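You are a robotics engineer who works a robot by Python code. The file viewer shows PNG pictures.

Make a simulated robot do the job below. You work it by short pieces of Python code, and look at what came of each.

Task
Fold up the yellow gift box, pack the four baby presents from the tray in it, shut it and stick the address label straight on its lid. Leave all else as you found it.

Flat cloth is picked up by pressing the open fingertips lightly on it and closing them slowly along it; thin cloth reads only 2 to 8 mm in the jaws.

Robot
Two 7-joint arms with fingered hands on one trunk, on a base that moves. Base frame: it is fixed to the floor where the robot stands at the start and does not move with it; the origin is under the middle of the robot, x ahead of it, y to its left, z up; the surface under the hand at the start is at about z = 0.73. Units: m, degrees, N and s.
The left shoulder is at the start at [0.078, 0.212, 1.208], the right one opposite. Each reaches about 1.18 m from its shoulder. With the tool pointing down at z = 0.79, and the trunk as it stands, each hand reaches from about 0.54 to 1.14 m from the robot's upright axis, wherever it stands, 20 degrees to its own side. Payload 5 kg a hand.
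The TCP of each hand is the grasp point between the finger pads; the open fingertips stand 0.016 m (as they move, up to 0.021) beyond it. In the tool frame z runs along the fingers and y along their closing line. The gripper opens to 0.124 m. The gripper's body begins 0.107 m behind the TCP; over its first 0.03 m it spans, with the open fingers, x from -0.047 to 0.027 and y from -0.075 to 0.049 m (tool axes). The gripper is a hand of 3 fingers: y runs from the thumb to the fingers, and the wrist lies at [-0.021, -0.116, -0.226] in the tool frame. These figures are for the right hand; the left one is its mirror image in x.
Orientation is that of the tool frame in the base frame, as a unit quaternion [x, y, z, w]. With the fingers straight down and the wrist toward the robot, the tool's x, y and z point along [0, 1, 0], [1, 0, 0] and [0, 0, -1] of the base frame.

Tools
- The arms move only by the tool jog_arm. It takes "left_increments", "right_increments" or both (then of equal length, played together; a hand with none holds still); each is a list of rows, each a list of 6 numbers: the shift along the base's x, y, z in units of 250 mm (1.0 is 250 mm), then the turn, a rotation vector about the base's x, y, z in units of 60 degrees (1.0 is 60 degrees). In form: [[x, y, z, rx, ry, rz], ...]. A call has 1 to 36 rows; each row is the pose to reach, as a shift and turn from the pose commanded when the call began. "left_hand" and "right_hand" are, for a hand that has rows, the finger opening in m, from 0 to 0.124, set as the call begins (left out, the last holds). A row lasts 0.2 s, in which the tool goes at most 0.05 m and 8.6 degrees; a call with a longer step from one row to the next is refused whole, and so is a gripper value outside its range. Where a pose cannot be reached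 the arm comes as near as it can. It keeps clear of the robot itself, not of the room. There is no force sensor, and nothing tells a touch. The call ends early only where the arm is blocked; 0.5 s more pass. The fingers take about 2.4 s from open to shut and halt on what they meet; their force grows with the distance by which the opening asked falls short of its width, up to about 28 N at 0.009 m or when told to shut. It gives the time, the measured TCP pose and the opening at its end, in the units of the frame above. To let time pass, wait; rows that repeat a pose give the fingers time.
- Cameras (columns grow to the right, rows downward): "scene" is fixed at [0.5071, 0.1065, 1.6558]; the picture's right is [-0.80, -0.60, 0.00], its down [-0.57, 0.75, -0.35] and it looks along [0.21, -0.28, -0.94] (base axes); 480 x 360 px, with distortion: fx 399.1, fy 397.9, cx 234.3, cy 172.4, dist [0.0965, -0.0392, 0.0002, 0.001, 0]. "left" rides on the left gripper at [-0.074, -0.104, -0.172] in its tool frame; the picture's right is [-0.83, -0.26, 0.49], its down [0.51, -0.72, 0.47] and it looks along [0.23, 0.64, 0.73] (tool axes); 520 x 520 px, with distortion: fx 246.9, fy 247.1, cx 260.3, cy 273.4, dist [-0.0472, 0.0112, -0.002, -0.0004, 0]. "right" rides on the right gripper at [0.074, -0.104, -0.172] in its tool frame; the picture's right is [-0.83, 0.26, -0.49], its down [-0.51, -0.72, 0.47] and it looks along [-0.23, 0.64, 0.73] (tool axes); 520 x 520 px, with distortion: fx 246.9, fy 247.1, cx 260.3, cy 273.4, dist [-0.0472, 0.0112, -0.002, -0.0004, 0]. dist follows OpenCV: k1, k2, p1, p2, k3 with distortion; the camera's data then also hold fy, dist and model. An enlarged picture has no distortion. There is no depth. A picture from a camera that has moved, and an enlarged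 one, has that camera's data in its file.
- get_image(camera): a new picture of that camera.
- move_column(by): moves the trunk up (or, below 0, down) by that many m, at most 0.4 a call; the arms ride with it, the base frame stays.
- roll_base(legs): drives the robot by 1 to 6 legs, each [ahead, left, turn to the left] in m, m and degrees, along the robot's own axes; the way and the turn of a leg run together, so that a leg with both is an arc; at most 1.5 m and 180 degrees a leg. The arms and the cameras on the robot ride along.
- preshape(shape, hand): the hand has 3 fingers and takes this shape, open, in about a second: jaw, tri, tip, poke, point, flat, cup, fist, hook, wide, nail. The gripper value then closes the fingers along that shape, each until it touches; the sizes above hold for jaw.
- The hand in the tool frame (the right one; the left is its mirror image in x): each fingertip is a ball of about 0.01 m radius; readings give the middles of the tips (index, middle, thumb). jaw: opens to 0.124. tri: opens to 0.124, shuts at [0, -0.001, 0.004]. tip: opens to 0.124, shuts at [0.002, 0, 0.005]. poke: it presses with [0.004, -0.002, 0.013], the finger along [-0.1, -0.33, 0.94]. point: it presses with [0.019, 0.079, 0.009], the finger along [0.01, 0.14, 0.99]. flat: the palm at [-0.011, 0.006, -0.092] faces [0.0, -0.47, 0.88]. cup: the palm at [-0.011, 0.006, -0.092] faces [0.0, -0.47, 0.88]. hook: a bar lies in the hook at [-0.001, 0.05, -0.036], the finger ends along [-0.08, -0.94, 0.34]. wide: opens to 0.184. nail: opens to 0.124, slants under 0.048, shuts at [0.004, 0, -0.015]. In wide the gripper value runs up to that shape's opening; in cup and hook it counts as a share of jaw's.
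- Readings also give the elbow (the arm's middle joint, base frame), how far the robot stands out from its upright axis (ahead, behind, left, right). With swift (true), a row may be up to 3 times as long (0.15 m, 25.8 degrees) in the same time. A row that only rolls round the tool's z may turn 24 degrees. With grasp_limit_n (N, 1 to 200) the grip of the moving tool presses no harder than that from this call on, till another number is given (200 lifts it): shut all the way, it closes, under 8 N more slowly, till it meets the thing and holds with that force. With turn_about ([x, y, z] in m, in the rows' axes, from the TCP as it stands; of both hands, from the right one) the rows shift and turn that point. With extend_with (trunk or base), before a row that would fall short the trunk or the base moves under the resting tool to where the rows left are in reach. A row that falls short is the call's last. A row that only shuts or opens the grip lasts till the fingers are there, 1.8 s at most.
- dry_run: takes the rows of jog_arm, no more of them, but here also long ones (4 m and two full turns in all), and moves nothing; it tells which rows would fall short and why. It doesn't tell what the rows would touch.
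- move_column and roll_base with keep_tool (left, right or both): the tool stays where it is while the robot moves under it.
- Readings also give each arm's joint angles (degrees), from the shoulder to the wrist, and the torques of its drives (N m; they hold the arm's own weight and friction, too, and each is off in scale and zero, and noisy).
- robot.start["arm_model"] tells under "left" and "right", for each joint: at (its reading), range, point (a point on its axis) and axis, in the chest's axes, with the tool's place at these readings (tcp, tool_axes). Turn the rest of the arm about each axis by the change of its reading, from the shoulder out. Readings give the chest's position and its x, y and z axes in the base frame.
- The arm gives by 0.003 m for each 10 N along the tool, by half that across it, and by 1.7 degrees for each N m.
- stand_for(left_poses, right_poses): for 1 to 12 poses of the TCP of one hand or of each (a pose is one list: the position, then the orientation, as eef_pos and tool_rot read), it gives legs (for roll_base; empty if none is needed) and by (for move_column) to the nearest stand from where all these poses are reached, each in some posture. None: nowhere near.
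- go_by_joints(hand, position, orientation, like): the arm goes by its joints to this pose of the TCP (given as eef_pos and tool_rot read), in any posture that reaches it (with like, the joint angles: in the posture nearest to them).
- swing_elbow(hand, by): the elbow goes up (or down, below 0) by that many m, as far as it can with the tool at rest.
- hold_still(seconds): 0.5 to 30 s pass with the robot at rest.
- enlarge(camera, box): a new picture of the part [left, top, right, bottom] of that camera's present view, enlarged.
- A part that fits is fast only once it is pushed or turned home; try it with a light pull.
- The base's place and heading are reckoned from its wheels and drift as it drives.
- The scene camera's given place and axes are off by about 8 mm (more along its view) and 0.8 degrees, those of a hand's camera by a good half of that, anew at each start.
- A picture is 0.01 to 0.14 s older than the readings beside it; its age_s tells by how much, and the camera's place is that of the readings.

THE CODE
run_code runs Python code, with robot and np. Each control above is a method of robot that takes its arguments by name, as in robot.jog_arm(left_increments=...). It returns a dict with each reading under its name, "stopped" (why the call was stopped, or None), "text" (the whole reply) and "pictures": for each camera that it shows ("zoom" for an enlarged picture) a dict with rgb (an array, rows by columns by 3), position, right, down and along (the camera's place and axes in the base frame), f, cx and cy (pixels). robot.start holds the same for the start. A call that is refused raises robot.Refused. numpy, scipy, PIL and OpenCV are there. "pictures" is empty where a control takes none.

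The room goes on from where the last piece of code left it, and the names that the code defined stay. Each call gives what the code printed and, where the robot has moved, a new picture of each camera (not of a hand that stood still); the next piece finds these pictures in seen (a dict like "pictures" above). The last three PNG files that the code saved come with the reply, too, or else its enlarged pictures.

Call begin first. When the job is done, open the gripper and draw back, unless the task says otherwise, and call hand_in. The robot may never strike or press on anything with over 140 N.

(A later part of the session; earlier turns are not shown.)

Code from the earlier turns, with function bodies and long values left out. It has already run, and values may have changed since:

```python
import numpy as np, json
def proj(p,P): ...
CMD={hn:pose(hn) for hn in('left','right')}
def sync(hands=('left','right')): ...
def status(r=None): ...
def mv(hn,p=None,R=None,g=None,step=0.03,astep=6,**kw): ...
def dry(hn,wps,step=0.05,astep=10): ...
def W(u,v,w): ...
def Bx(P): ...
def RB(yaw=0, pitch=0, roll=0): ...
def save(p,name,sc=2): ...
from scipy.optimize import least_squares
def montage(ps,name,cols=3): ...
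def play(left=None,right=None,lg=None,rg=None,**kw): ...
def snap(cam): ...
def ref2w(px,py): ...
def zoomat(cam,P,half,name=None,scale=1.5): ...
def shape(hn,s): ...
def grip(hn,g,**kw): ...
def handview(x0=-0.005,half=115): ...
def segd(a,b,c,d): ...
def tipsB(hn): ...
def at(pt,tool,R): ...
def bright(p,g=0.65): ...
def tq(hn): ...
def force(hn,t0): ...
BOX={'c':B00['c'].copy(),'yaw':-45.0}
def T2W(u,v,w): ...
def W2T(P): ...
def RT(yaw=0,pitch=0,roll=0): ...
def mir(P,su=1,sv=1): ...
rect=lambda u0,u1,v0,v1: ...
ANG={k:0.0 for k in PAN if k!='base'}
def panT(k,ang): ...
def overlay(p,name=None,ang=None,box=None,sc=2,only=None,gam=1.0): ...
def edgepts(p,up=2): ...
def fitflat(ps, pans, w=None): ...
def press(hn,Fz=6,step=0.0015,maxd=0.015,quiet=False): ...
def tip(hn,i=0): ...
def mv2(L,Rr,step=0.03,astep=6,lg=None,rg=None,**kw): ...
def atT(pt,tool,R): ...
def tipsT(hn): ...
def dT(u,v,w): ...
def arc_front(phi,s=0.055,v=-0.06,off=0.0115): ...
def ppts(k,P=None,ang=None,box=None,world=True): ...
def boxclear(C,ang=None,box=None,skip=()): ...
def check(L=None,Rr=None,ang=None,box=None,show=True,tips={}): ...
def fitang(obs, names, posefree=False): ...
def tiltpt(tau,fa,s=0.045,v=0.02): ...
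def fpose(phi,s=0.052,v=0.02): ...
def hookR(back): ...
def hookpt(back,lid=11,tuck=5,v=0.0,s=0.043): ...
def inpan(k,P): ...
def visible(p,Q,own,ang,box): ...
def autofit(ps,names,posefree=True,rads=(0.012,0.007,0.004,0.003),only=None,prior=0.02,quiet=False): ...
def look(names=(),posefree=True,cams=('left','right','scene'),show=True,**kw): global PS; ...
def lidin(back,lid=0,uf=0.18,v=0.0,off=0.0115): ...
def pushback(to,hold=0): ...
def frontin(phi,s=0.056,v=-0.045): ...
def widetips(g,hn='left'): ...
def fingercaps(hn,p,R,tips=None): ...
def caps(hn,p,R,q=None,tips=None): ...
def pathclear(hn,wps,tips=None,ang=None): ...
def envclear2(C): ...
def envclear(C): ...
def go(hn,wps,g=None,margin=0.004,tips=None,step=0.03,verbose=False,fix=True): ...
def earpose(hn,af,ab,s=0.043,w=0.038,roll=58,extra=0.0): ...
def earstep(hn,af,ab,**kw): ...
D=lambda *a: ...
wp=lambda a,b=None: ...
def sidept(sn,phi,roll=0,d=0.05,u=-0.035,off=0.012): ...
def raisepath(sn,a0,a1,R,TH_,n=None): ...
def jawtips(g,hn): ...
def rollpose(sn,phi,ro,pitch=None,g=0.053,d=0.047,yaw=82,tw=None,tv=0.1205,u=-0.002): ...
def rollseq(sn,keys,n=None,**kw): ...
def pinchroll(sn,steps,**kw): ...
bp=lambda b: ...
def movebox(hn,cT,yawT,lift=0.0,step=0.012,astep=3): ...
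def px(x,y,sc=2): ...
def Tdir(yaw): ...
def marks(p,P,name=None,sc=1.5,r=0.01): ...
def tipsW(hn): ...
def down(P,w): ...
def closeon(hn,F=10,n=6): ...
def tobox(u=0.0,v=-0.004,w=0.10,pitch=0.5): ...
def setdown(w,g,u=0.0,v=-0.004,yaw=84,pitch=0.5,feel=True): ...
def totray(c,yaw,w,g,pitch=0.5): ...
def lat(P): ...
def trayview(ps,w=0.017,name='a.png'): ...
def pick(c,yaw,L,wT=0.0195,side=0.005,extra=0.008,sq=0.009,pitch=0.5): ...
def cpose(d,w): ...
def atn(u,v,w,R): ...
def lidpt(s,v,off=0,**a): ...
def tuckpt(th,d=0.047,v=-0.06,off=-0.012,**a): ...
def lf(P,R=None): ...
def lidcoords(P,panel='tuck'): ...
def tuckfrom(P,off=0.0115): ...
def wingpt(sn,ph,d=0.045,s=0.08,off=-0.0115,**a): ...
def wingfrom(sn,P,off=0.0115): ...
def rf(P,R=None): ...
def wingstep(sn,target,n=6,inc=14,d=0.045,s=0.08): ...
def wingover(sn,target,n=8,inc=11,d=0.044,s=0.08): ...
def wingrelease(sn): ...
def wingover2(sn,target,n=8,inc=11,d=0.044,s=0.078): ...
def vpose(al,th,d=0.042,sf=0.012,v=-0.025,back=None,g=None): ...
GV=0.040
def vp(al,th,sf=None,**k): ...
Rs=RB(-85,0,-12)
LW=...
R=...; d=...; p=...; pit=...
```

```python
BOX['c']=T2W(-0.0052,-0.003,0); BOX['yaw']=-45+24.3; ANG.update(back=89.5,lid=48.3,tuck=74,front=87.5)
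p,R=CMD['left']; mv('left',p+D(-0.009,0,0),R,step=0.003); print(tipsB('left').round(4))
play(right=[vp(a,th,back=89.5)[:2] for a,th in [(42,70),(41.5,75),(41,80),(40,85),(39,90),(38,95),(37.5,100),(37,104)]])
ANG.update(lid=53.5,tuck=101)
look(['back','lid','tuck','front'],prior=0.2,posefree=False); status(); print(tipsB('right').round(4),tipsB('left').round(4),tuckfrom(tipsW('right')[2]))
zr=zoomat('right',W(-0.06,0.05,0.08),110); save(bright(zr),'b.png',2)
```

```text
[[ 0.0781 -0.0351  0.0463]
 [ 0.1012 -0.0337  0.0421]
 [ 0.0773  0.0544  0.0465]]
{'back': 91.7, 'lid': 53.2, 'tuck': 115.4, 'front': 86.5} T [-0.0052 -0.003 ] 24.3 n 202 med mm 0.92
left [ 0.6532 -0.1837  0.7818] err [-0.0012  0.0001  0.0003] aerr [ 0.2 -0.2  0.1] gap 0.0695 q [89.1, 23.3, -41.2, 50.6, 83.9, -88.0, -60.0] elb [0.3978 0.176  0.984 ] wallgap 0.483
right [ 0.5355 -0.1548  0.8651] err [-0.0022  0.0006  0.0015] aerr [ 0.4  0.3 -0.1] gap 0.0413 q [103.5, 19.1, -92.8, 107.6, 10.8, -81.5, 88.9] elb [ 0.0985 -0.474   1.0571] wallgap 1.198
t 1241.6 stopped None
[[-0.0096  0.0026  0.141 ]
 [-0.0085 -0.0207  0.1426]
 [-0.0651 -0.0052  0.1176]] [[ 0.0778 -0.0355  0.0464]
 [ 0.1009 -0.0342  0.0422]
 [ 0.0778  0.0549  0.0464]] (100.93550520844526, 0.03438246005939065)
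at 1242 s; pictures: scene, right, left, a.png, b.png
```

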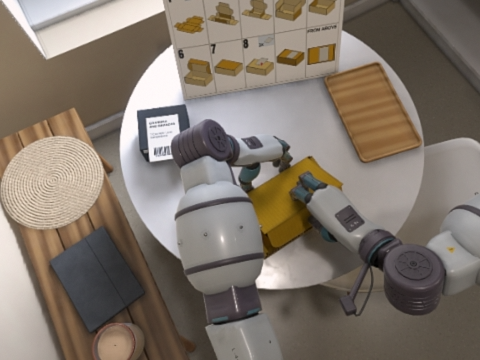

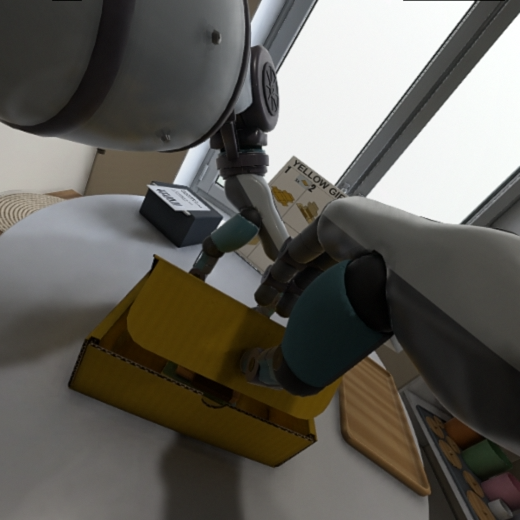

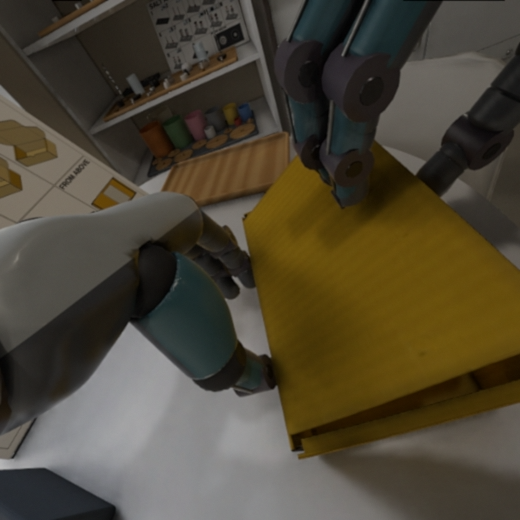

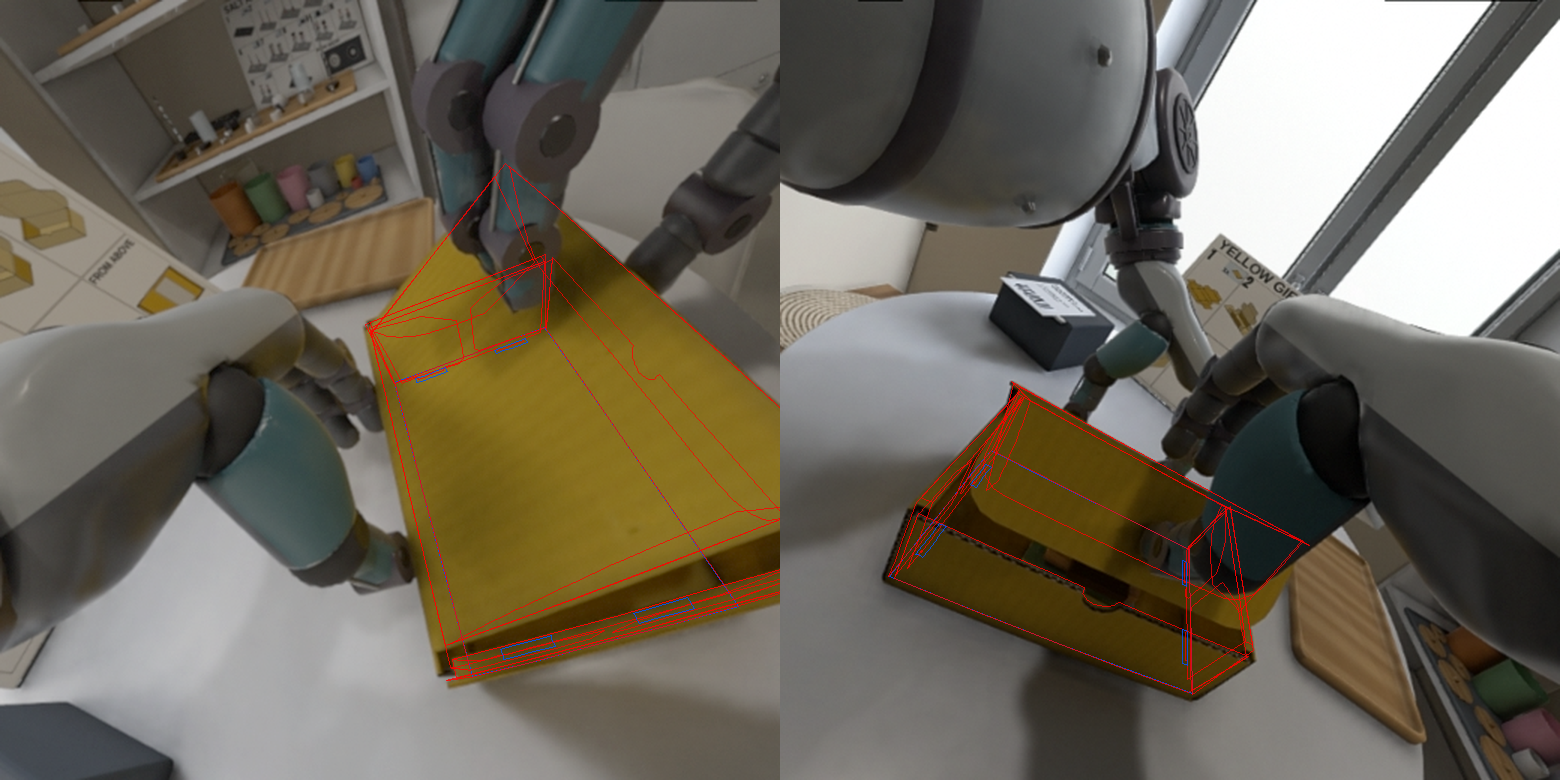

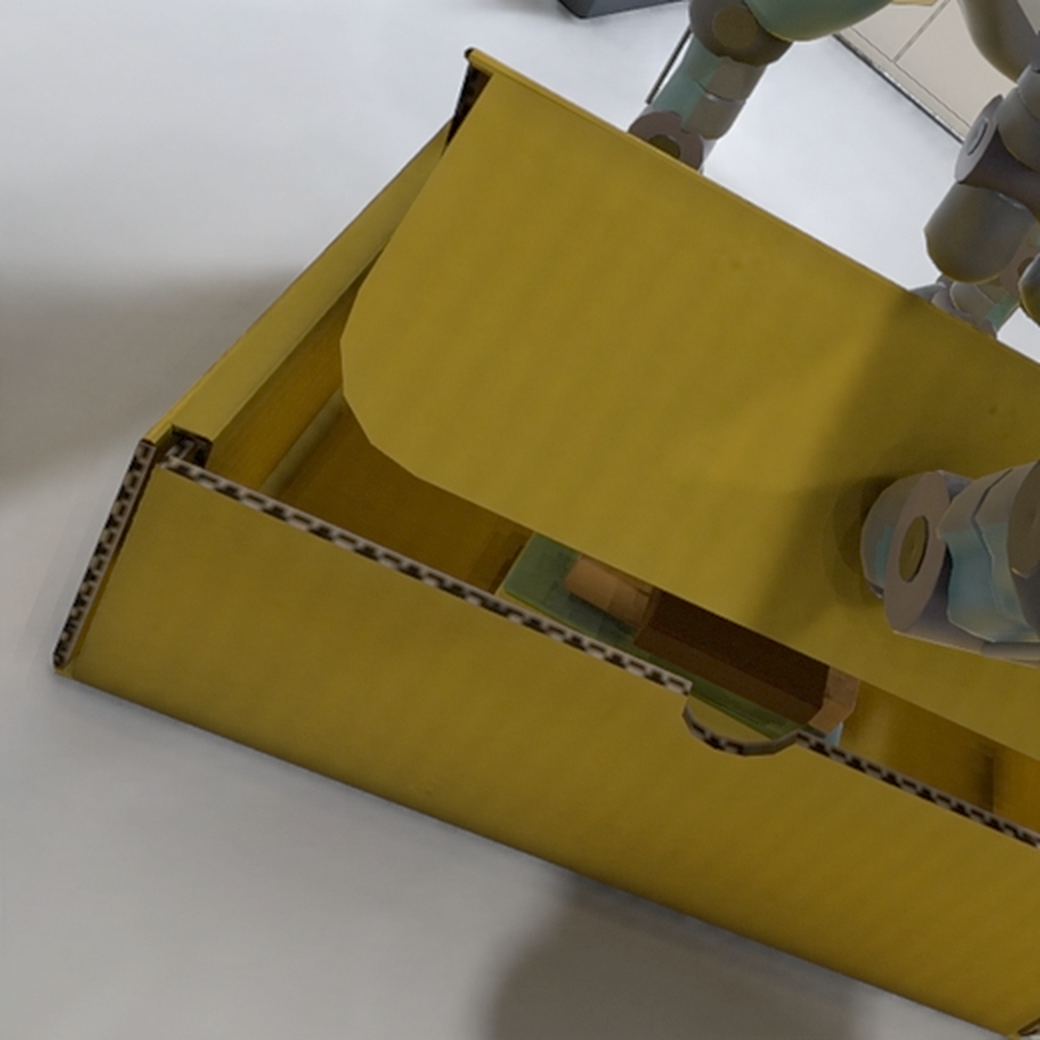

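```python
ANG.update(back=90,lid=54,tuck=101,front=87)
play(right=[vp(a,th,back=90)[:2] for a,th in [(35.5,106),(34,108),(32,108),(30,108)]])
ANG.update(lid=60,tuck=104)
print(tipsB('right').round(4),tuckfrom(tipsW('right')[2]))
zr=zoomat('right',W(-0.065,0.05,0.075),100); im=overlay(bright(zr),gam=1,sc=2,name='a.png'); save(bright(zr),'b.png',2)
```

```text
[[-0.0166  0.0017  0.132 ]
 [-0.0158 -0.0216  0.1338]
 [-0.0645 -0.006   0.0986]] (107.3863972125209, 0.03935478206480711)
at 1243 s; pictures: scene, right, a.png, b.png
```

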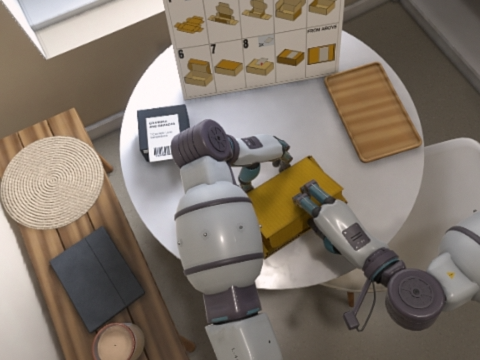

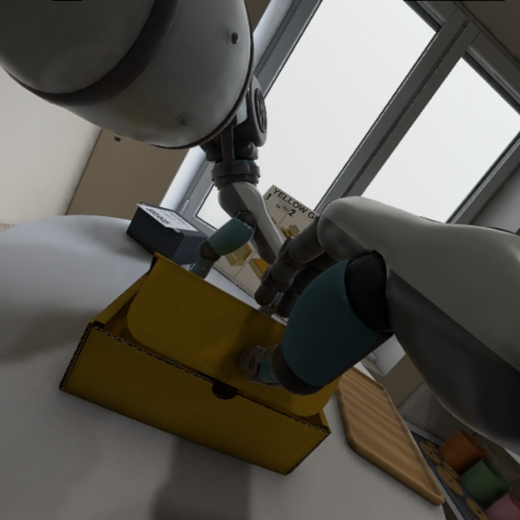

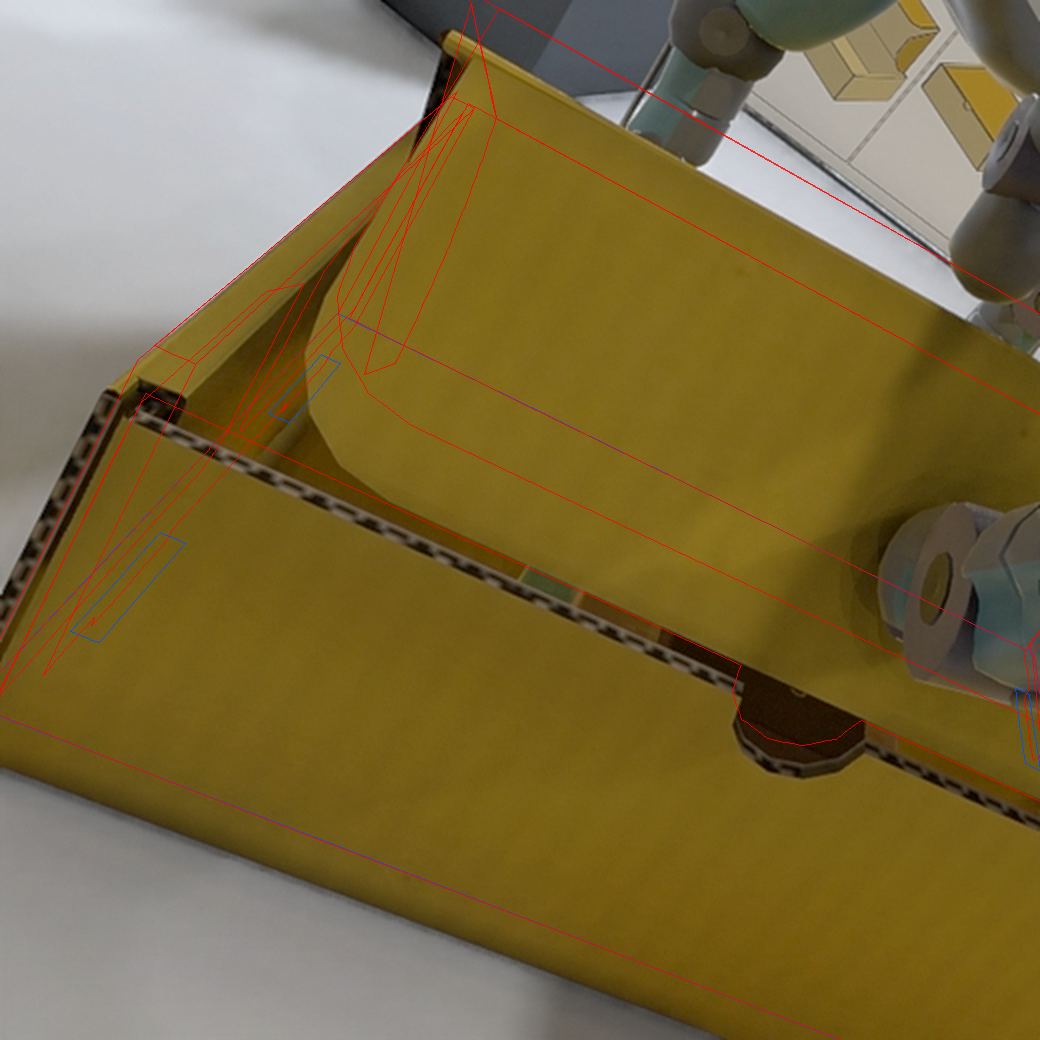

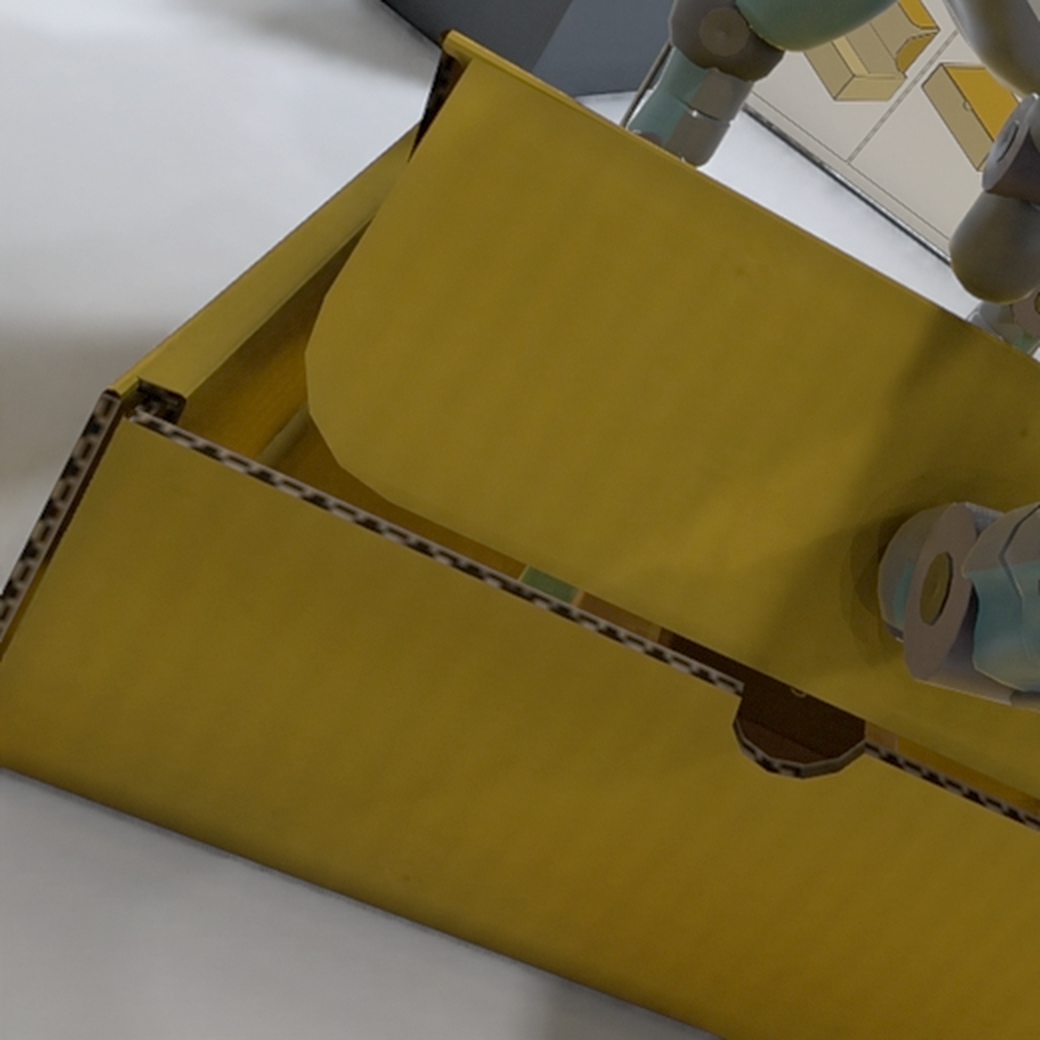

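```python
obs=[('front',(-0.134,0.105,-0.0015),(130,419)),('front',(-0.134,0.011,-0.0015),(741,693)),('front',(-0.134,-0.011,-0.0015),(864,750)),
('tuck',(0.264,0.0925,-0.0015),(470,62)),('tuck',(0.305,0.0925,-0.0015),(325,297)),('tuck',(0.31265,0.091,-0.0015),(304,355)),('tuck',(0.3191,0.0866,-0.0015),(310,418)),('tuck',(0.3235,0.0802,-0.0015),(339,466)),('tuck',(0.325,0.0725,-0.0015),(388,499)),
('sideL',(-0.0675,0.177,-0.0015),(103,391)),('lid',(0.264,0.0975,-0.0015),(445,33))]
def un(x):
    a=dict(ANG); a.update(lid=x[0],tuck=x[1],front=x[2]); b=dict(BOX); b['c']=BOX['c']+D(x[3]/1000,x[4]/1000,x[5]/1000); return a,b
def f(x):
    a,b=un(x); return np.r_[np.concatenate([proj(zr,ppts(k,[q],a,b))[0]-px(*uv) for k,q,uv in obs]),x[3:]*0.7,(x[2]-88)*0.7]
s_=least_squares(f,[60,104,88,0,0,0]); print(s_.x.round(1),np.abs(s_.fun).round(1))
a,b=un(s_.x); print(Bx(ppts('tuck',[(0.325,0,-0.0015)],a,b)[0]).round(4),Bx(ppts('front',[(-0.134,0.02,0.0015)],a,b)[0]).round(4),Bx(ppts('lid',[(0.236,0,-0.0118)],a,b)[0]).round(4))
```

```text
[ 62.1 102.8  90.1  -6.3  -1.5  -1.6] [2.5 1.5 0.3 1.1 0.1 0.2 0.8 1.4 1.8 5.5 0.3 2.3 0.3 2.5 1.4 3.2 3.2 3.5 2.  0.2 0.9 0.5 4.4 1.  1.1 1.5]
[-0.0706 -0.0015  0.0704] [-0.0716  0.0185  0.0674] [-0.023  -0.0015  0.1261]
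at 1243 s; pictures: none, as the robot has not moved
```

```python
BOX['c']=BOX['c']+D(-0.005,-0.001,0); ANG.update(back=90,lid=62,tuck=103,front=90)
print(tuckfrom(tipsW('right')[2]))
t0=tq('right')
play(right=[vp(a,th,back=90)[:2] for a,th in [(29,108),(28,110)]])
print(tipsB('right').round(4)); z0=zoomat('right',W(-0.065,0.05,0.075),100)
play(right=[vp(a,th,back=90)[:2] for a,th in [(26.5,110),(25,109),(23.5,108),(22,106)]])
print(tipsB('right').round(4),force('right',t0))
zr=zoomat('right',W(-0.065,0.05,0.075),100); montage([bright(z0),bright(zr)],'a.png',2)
```

```text
(115.98114308915797, 0.03238069793195803)
[[-0.0213  0.0037  0.129 ]
 [-0.0207 -0.0196  0.131 ]
 [-0.0668 -0.004   0.0925]]
[[-0.0231  0.0033  0.1261]
 [-0.0218 -0.0205  0.1255]
 [-0.0695 -0.0042  0.0856]] [ 5.7 -0.8  6.8]
at 1245 s; pictures: scene, right, left, a.png
```

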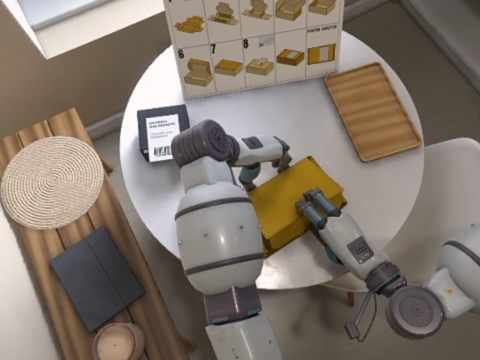

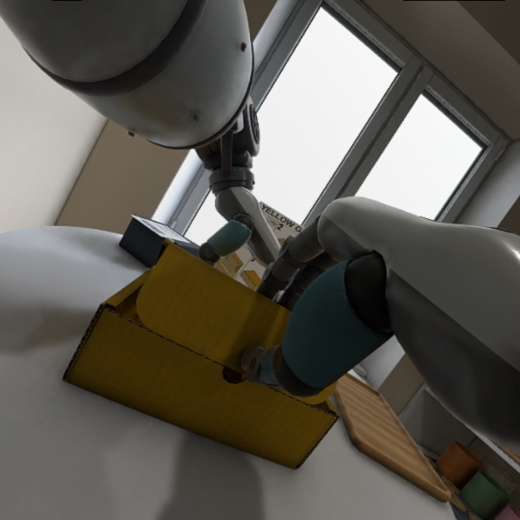

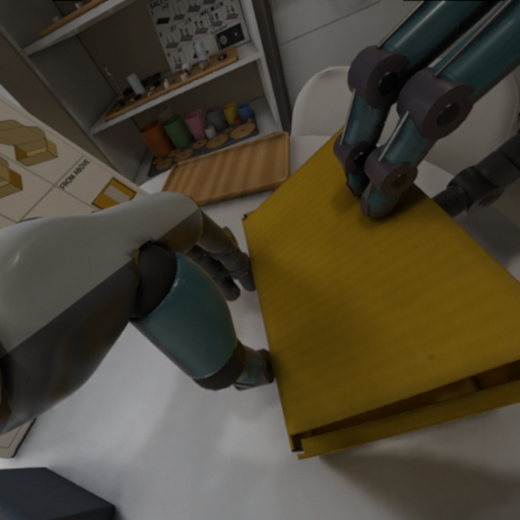

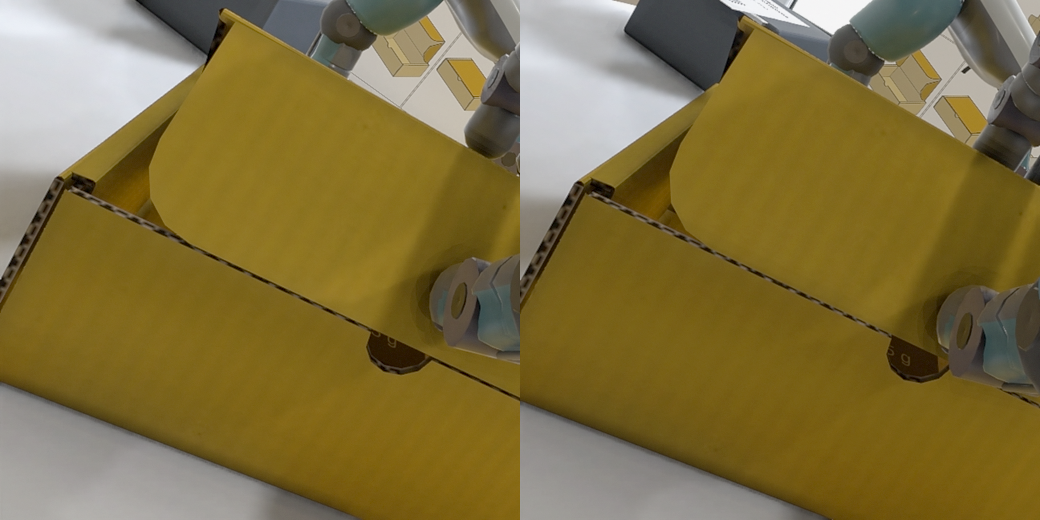

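```python
p,R,g,t,b,d,pit=vp(27.5,108,back=90)
mv('right',p,R,step=0.003,astep=2); print(force('right',t0),tipsB('right').round(4))
mv('right',p+D(0.005,0,0.0),R,step=0.002); print(force('right',t0),tipsB('right').round(4))
zr=zoomat('right',W(-0.065,0.05,0.075),70); save(bright(zr),'a.png',2)
```

```text
[ 4.5  0.6 -2.4] [[-0.0207  0.0042  0.1288]
 [-0.0198 -0.0192  0.1286]
 [-0.0663 -0.0035  0.0945]]
[ 1.4 -0.1 -1.3] [[-0.0146  0.0034  0.1276]
 [-0.0149 -0.021   0.1276]
 [-0.0647 -0.0048  0.092 ]]
at 1248 s; pictures: scene, right, left, a.png
```

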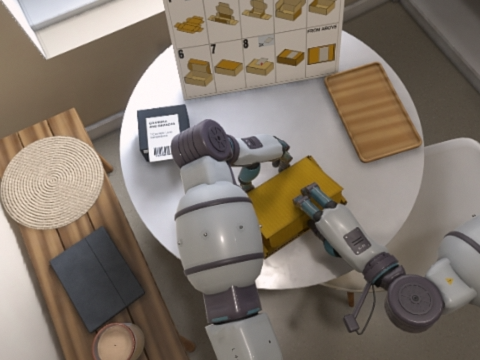

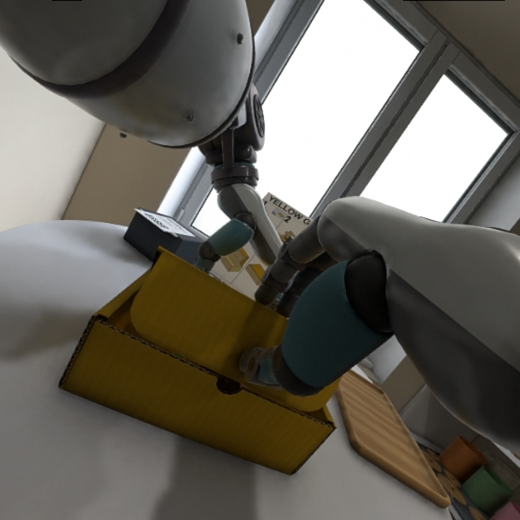

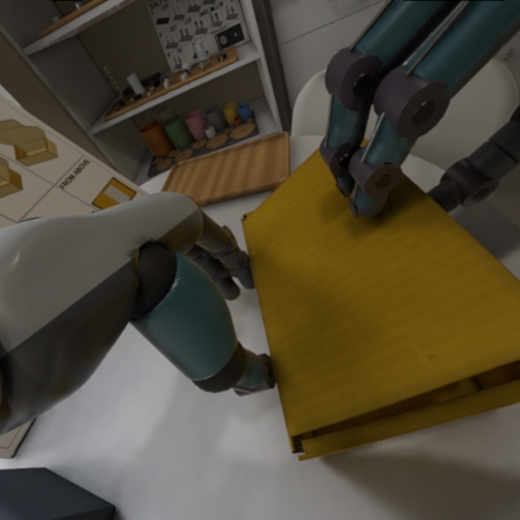

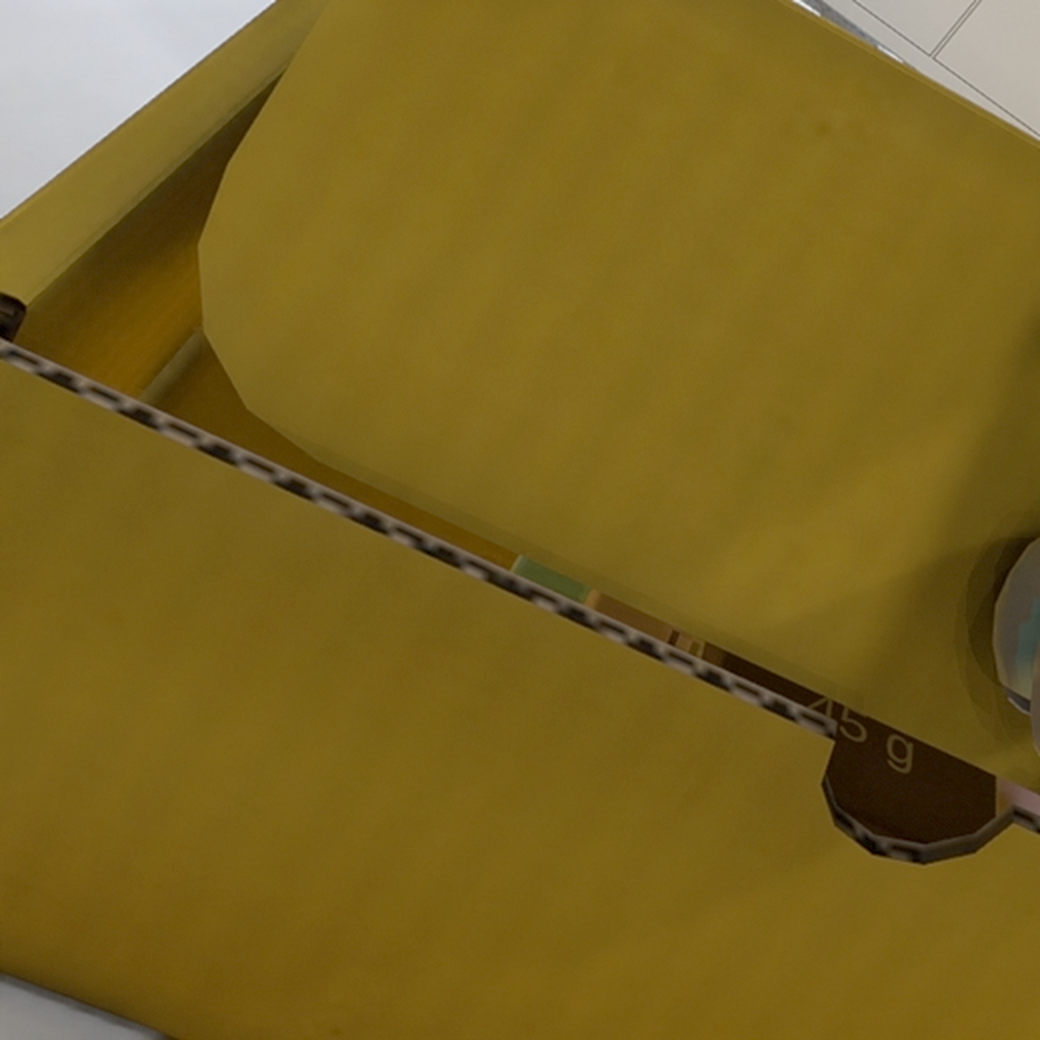

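```python
p0,R=CMD['right']; Z=[]
for du,dw in [(0.0015,-0.002),(0.001,-0.006),(-0.001,-0.011)]:
    mv('right',p0+D(du,0,dw),R,step=0.002); F=force('right',t0); print(F,tipsB('right').round(4).tolist())
    Z.append(bright(zoomat('right',W(-0.065,0.04,0.075),90)))
    if F[2]>6: break
montage(Z,'a.png',3)
```

```text
[ 0.7  0.2 -0.6] [[-0.013, 0.0042, 0.1248], [-0.0133, -0.0202, 0.1249], [-0.0623, -0.0041, 0.0882]]
[ 2.   0.6 -1.3] [[-0.013, 0.0044, 0.1223], [-0.0134, -0.02, 0.1224], [-0.0617, -0.0034, 0.086]]
[ 2.1  0.1 -1.2] [[-0.0153, 0.0037, 0.1176], [-0.0156, -0.0207, 0.1177], [-0.0635, -0.0045, 0.0829]]
at 1251 s; pictures: scene, right, a.png
```

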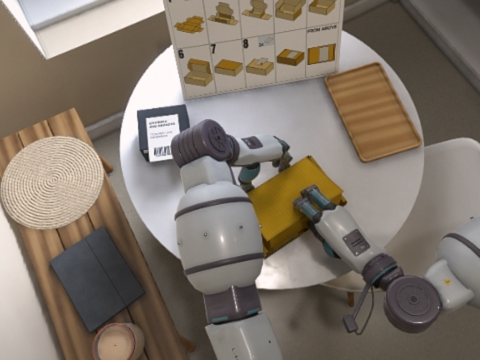

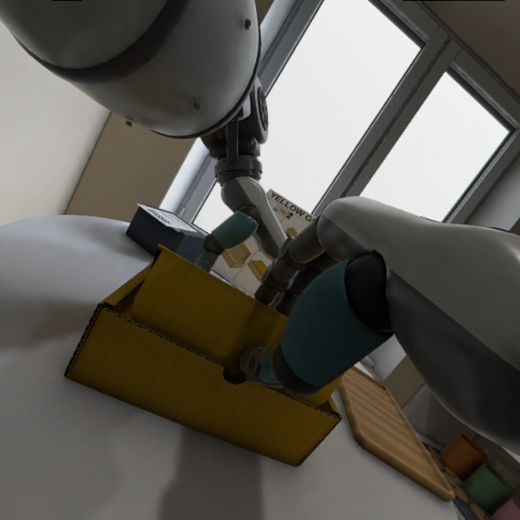

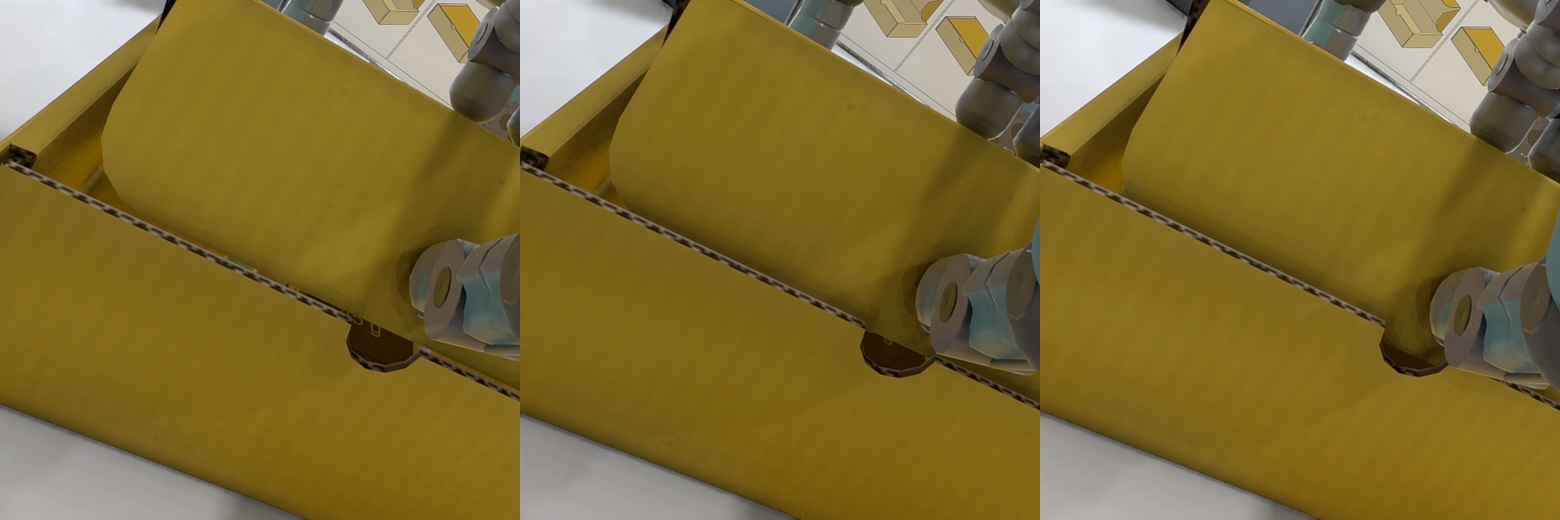

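```python
status()
p0,R0=CMD['right']; mv('right',p0+D(-0.0015,0,-0.004),R0,step=0.002); print(force('right',t0),tipsB('right').round(4).tolist())
ft=jawtips(GV,'right'); FM=(ft[0]+ft[1])/2; FM[0]=0
p0,R0=CMD['right']; F0=Bx(p0+R0.apply(FM)); pit0=float(np.degrees(np.arcsin(R0.apply([0,1,0])[2]))); print(F0,pit0)
def fpose(al,s,pitch,v=-0.005):
    P=ppts('lid',[(0.135+s,v,-0.0118)],{**ANG,'back':90,'lid':90-al})[0]; R=RB(0,pitch); return P-R.apply(FM),R
play(right=[fpose(a,s,pt) for a,s,pt in [(20.5,0.096,pit0-5),(19.5,0.097,pit0-11),(18,0.098,pit0-17),(16.5,0.099,pit0-23),(15,0.10,pit0-29),(13.5,0.10,pit0-35),(12,0.10,pit0-40)]])
print(force('right',t0),tipsB('right').round(4).tolist())
zr=zoomat('right',W(-0.04,0.04,0.075),130); save(bright(zr),'a.png',2)
```

```text
left [ 0.6535 -0.1837  0.7817] err [-0.0009  0.0001  0.0002] aerr [ 0.1 -0.3  0.2] gap 0.067 q [89.1, 23.3, -41.2, 50.7, 83.9, -88.0, -59.9] elb [0.3971 0.1777 0.9823] wallgap 0.482
right [ 0.5267 -0.1517  0.8351] err [-0.0017  0.0012  0.0021] aerr [ 0.1 -0.   0.1] gap 0.0395 q [99.0, 19.4, -98.9, 108.6, -10.1, -83.1, 96.7] elb [ 0.086  -0.4701  1.0213] wallgap 1.2
t 1250.5 stopped None
[ 4.2 -0.1  0.3] [[-0.0162, 0.0037, 0.115], [-0.0166, -0.0207, 0.1151], [-0.0659, -0.0048, 0.0794]]
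[-0.0146 -0.005   0.1121] 37.843549396887624
[ 2.7 -1.4 -2.5] [[-0.0305, 0.0057, 0.103], [-0.0322, -0.0179, 0.1045], [-0.0905, -0.0027, 0.107]]
at 1253 s; pictures: scene, right, a.png
```

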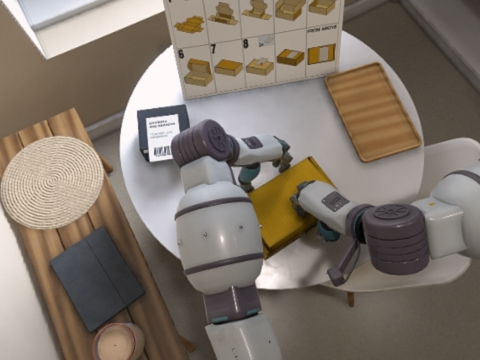

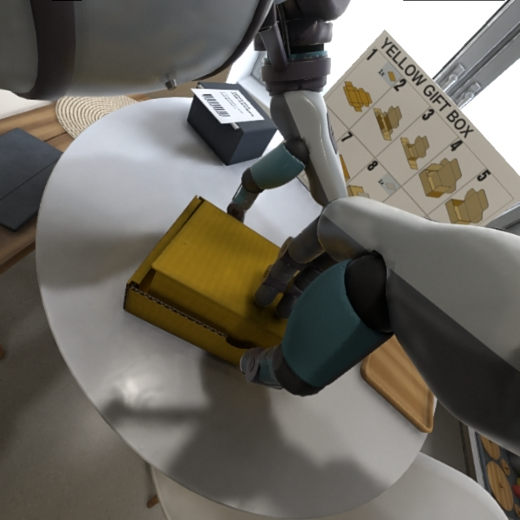

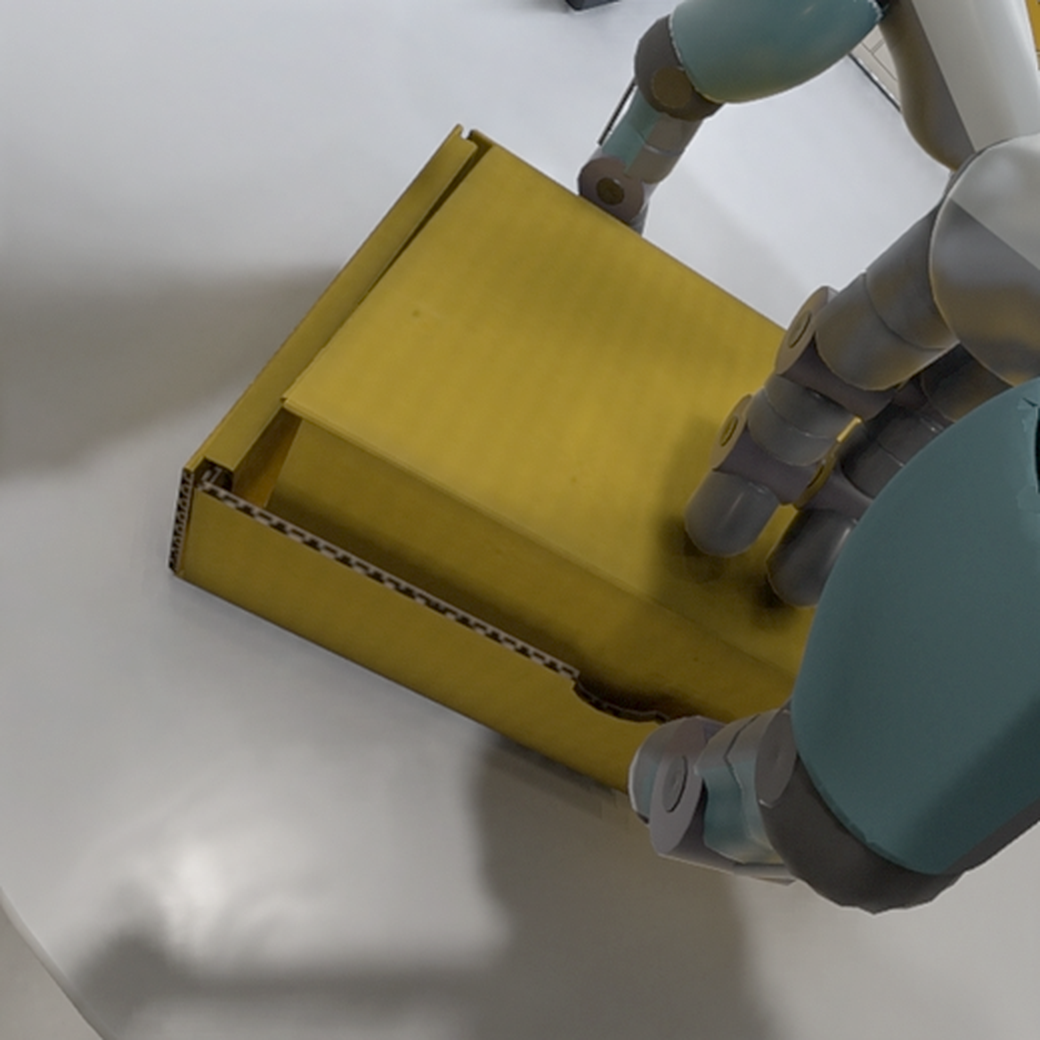

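```python
t1=tq('right')
for a in (9,6,3,1,-0.5,-1.7):
    mv('right',*fpose(a,0.10,-4),step=0.003); F=force('right',t1); print(a,F,tipsB('right')[:2,2].round(4))
    if F[2]>7: break
z0=zoomat('right',W(-0.04,0.04,0.07),130)
p,R=CMD['right']; mv('right',p+[0,0,0.04],R,step=0.004)
robot.hold_still(seconds=2)
z1=zoomat('right',W(-0.04,0.04,0.07),120); z2=snap('left'); montage([bright(z0),bright(z1),bright(z2)],'a.png',3)
```

```text
9 [ 0.6 -0.2 -0.5] [0.0979 0.0988]
6 [ 0.2 -0.6 -1.4] [0.0935 0.0938]
3 [-0.1  0.4 -0.4] [0.0886 0.0889]
1 [-0.4 -0.8 -0.2] [0.0857 0.086 ]
-0.5 [-0.1 -0.5 -0.1] [0.0815 0.0818]
-1.7 [-1.  -0.7  1. ] [0.0814 0.0817]
at 1262 s; pictures: scene, right, a.png
```

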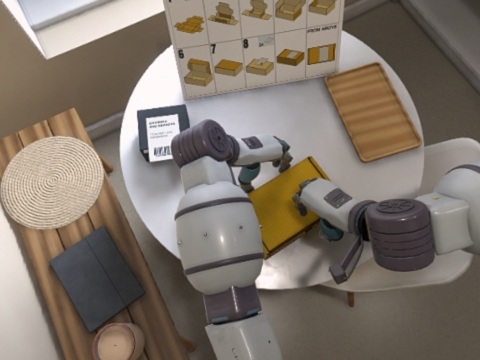

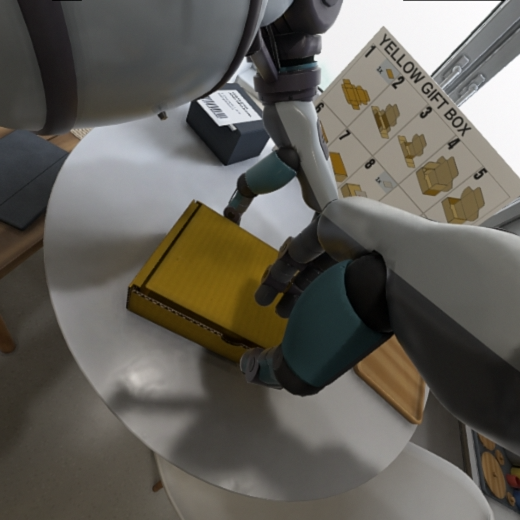

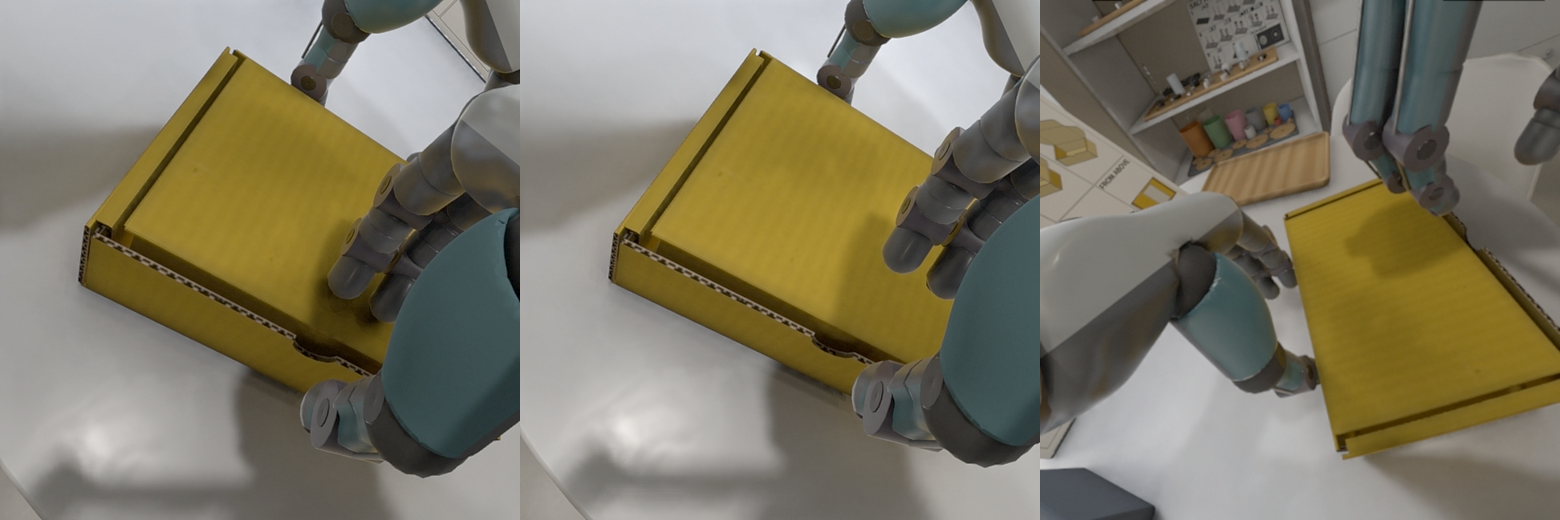

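```python
ANG.update(back=90,lid=90,tuck=90,front=84,wingL=100,wingR=93)
look(['front','back','lid'],prior=0.1,only=['base','front','back','lid','sideL','sideR','stripL','stripR'])
TM=jawtips(GV,'right')[2]
def thp(u,w,pitch=40,v=0.028): R=RB(0,pitch); return W(u,v,w)-R.apply(TM),R
wp=[thp(-0.10,0.10,20),thp(-0.10,0.056),thp(-0.092,0.056)]
print(pathclear('right',wp))
```

```text
{'front': 89.2, 'back': 88.1, 'lid': 95.0} T [-0.0079 -0.0018] 24.99 n 130 med mm 0.79
((0.012, 'thumb', 'front', 9), (0.043, 'thumb', 'table'), (np.float64(0.027), 'cam', 'fore'), np.float64(7.27860620171944e-05), 10)
at 1262 s; pictures: a.png
```

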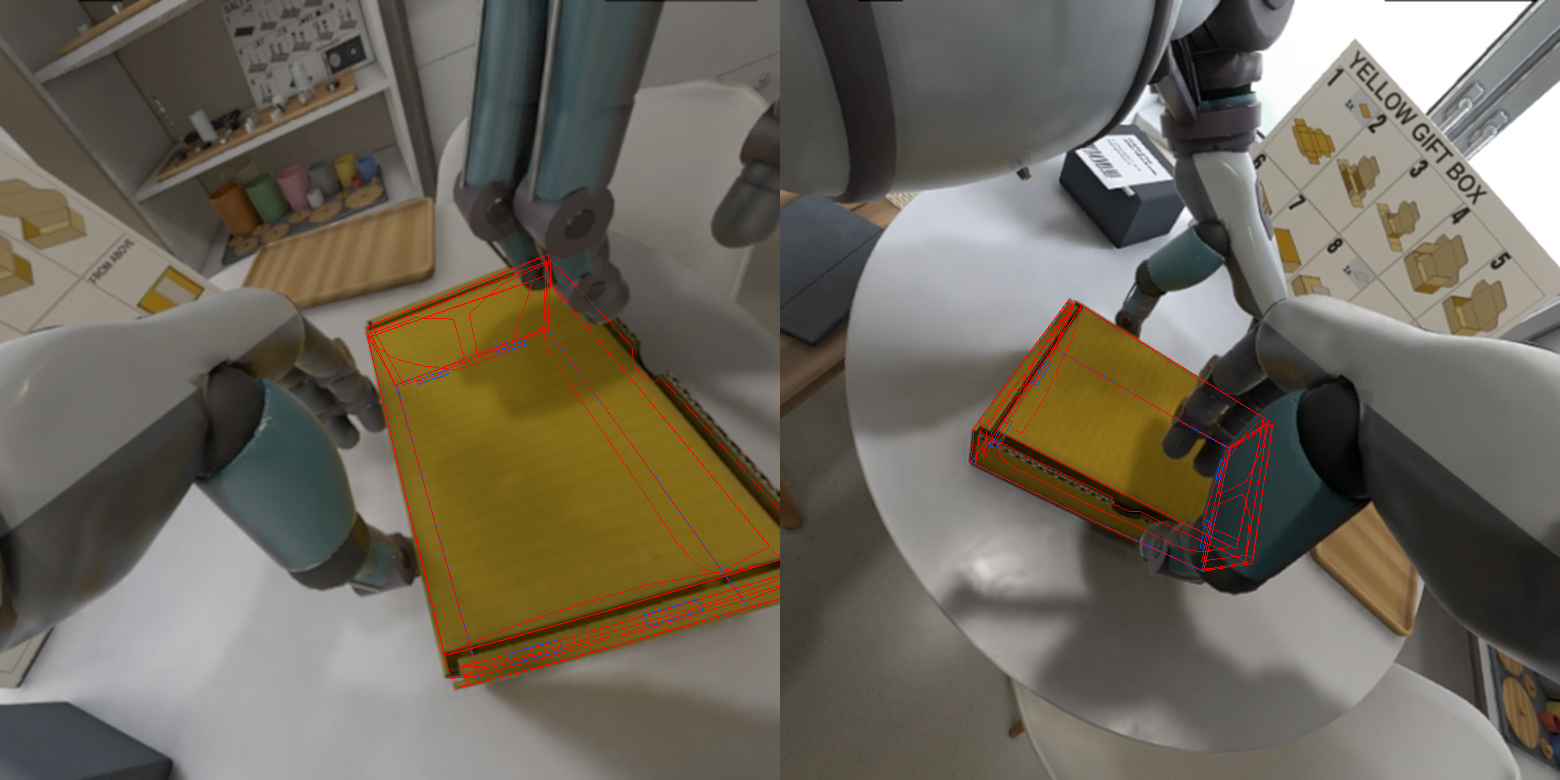

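```python
import inspect
print(BOX, ANG)
status()
```

```text
{'c': array([ 0.5716, -0.1605,  0.7315]), 'yaw': -20.005846961934814} {'front': 89.1703981861583, 'back': 88.14327113338194, 'lid': 94.95771551909635, 'tuck': 90, 'feL': 90, 'beL': 90, 'wingL': 100, 'sideL': 89.5, 'stripL': 90, 'inL': 90, 'feR': 92.27714343373574, 'beR': 92.8611754649001, 'wingR': 93, 'sideR': 90, 'stripR': 90, 'inR': 90}
left [ 0.6533 -0.1837  0.7814] err [-0.0011  0.0001 -0.0001] aerr [ 0.1 -0.3  0.2] gap 0.0688 q [89.2, 23.4, -41.2, 50.9, 83.9, -88.0, -59.7] elb [0.3981 0.1777 0.9834] wallgap 0.482
right [ 0.5043 -0.145   0.8592] err [-0.0026 -0.0002  0.0018] aerr [-0.1 -0.  -0.3] gap 0.0402 q [105.5, 17.1, -84.7, 100.4, 44.1, -84.7, 75.7] elb [ 0.1164 -0.4643  1.0737] wallgap 1.182
t 1259.7 stopped None
at 1262 s; pictures: none, as the robot has not moved
```

```python
for c in ('left','right','scene'):
    p=snap(c); save(p,c+'.png',1.6 if c!='scene' else 2)
print(tipsB('left'),tipsB('right'))
print(wp)
```

```text
[[ 0.0784 -0.0388  0.0471]
 [ 0.1029 -0.0361  0.0422]
 [ 0.0805  0.052   0.0469]] [[-0.0382 -0.002   0.1208]
 [-0.0404 -0.0247  0.1213]
 [-0.099  -0.0081  0.126 ]]
[(array([ 0.5129, -0.1093,  0.8446]), Rotation.from_matrix(array([[ 0.3421,  0.883 ,  0.3214],
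                            [ 0.9397, -0.3215, -0.117 ],
                            [-0.    ,  0.342 , -0.9397]]))), (array([ 0.5072, -0.1072,  0.8092]), Rotation.from_matrix(array([[ 0.3421,  0.7198,  0.604 ],
                            [ 0.9397, -0.2621, -0.2199],
                            [ 0.    ,  0.6428, -0.766 ]]))), (array([ 0.5147, -0.1099,  0.8092]), Rotation.from_matrix(array([[ 0.3421,  0.7198,  0.604 ],
                            [ 0.9397, -0.2621, -0.2199],
                            [ 0.    ,  0.6428, -0.766 ]])))]
at 1262 s; pictures: left.png, right.png, scene.png
```

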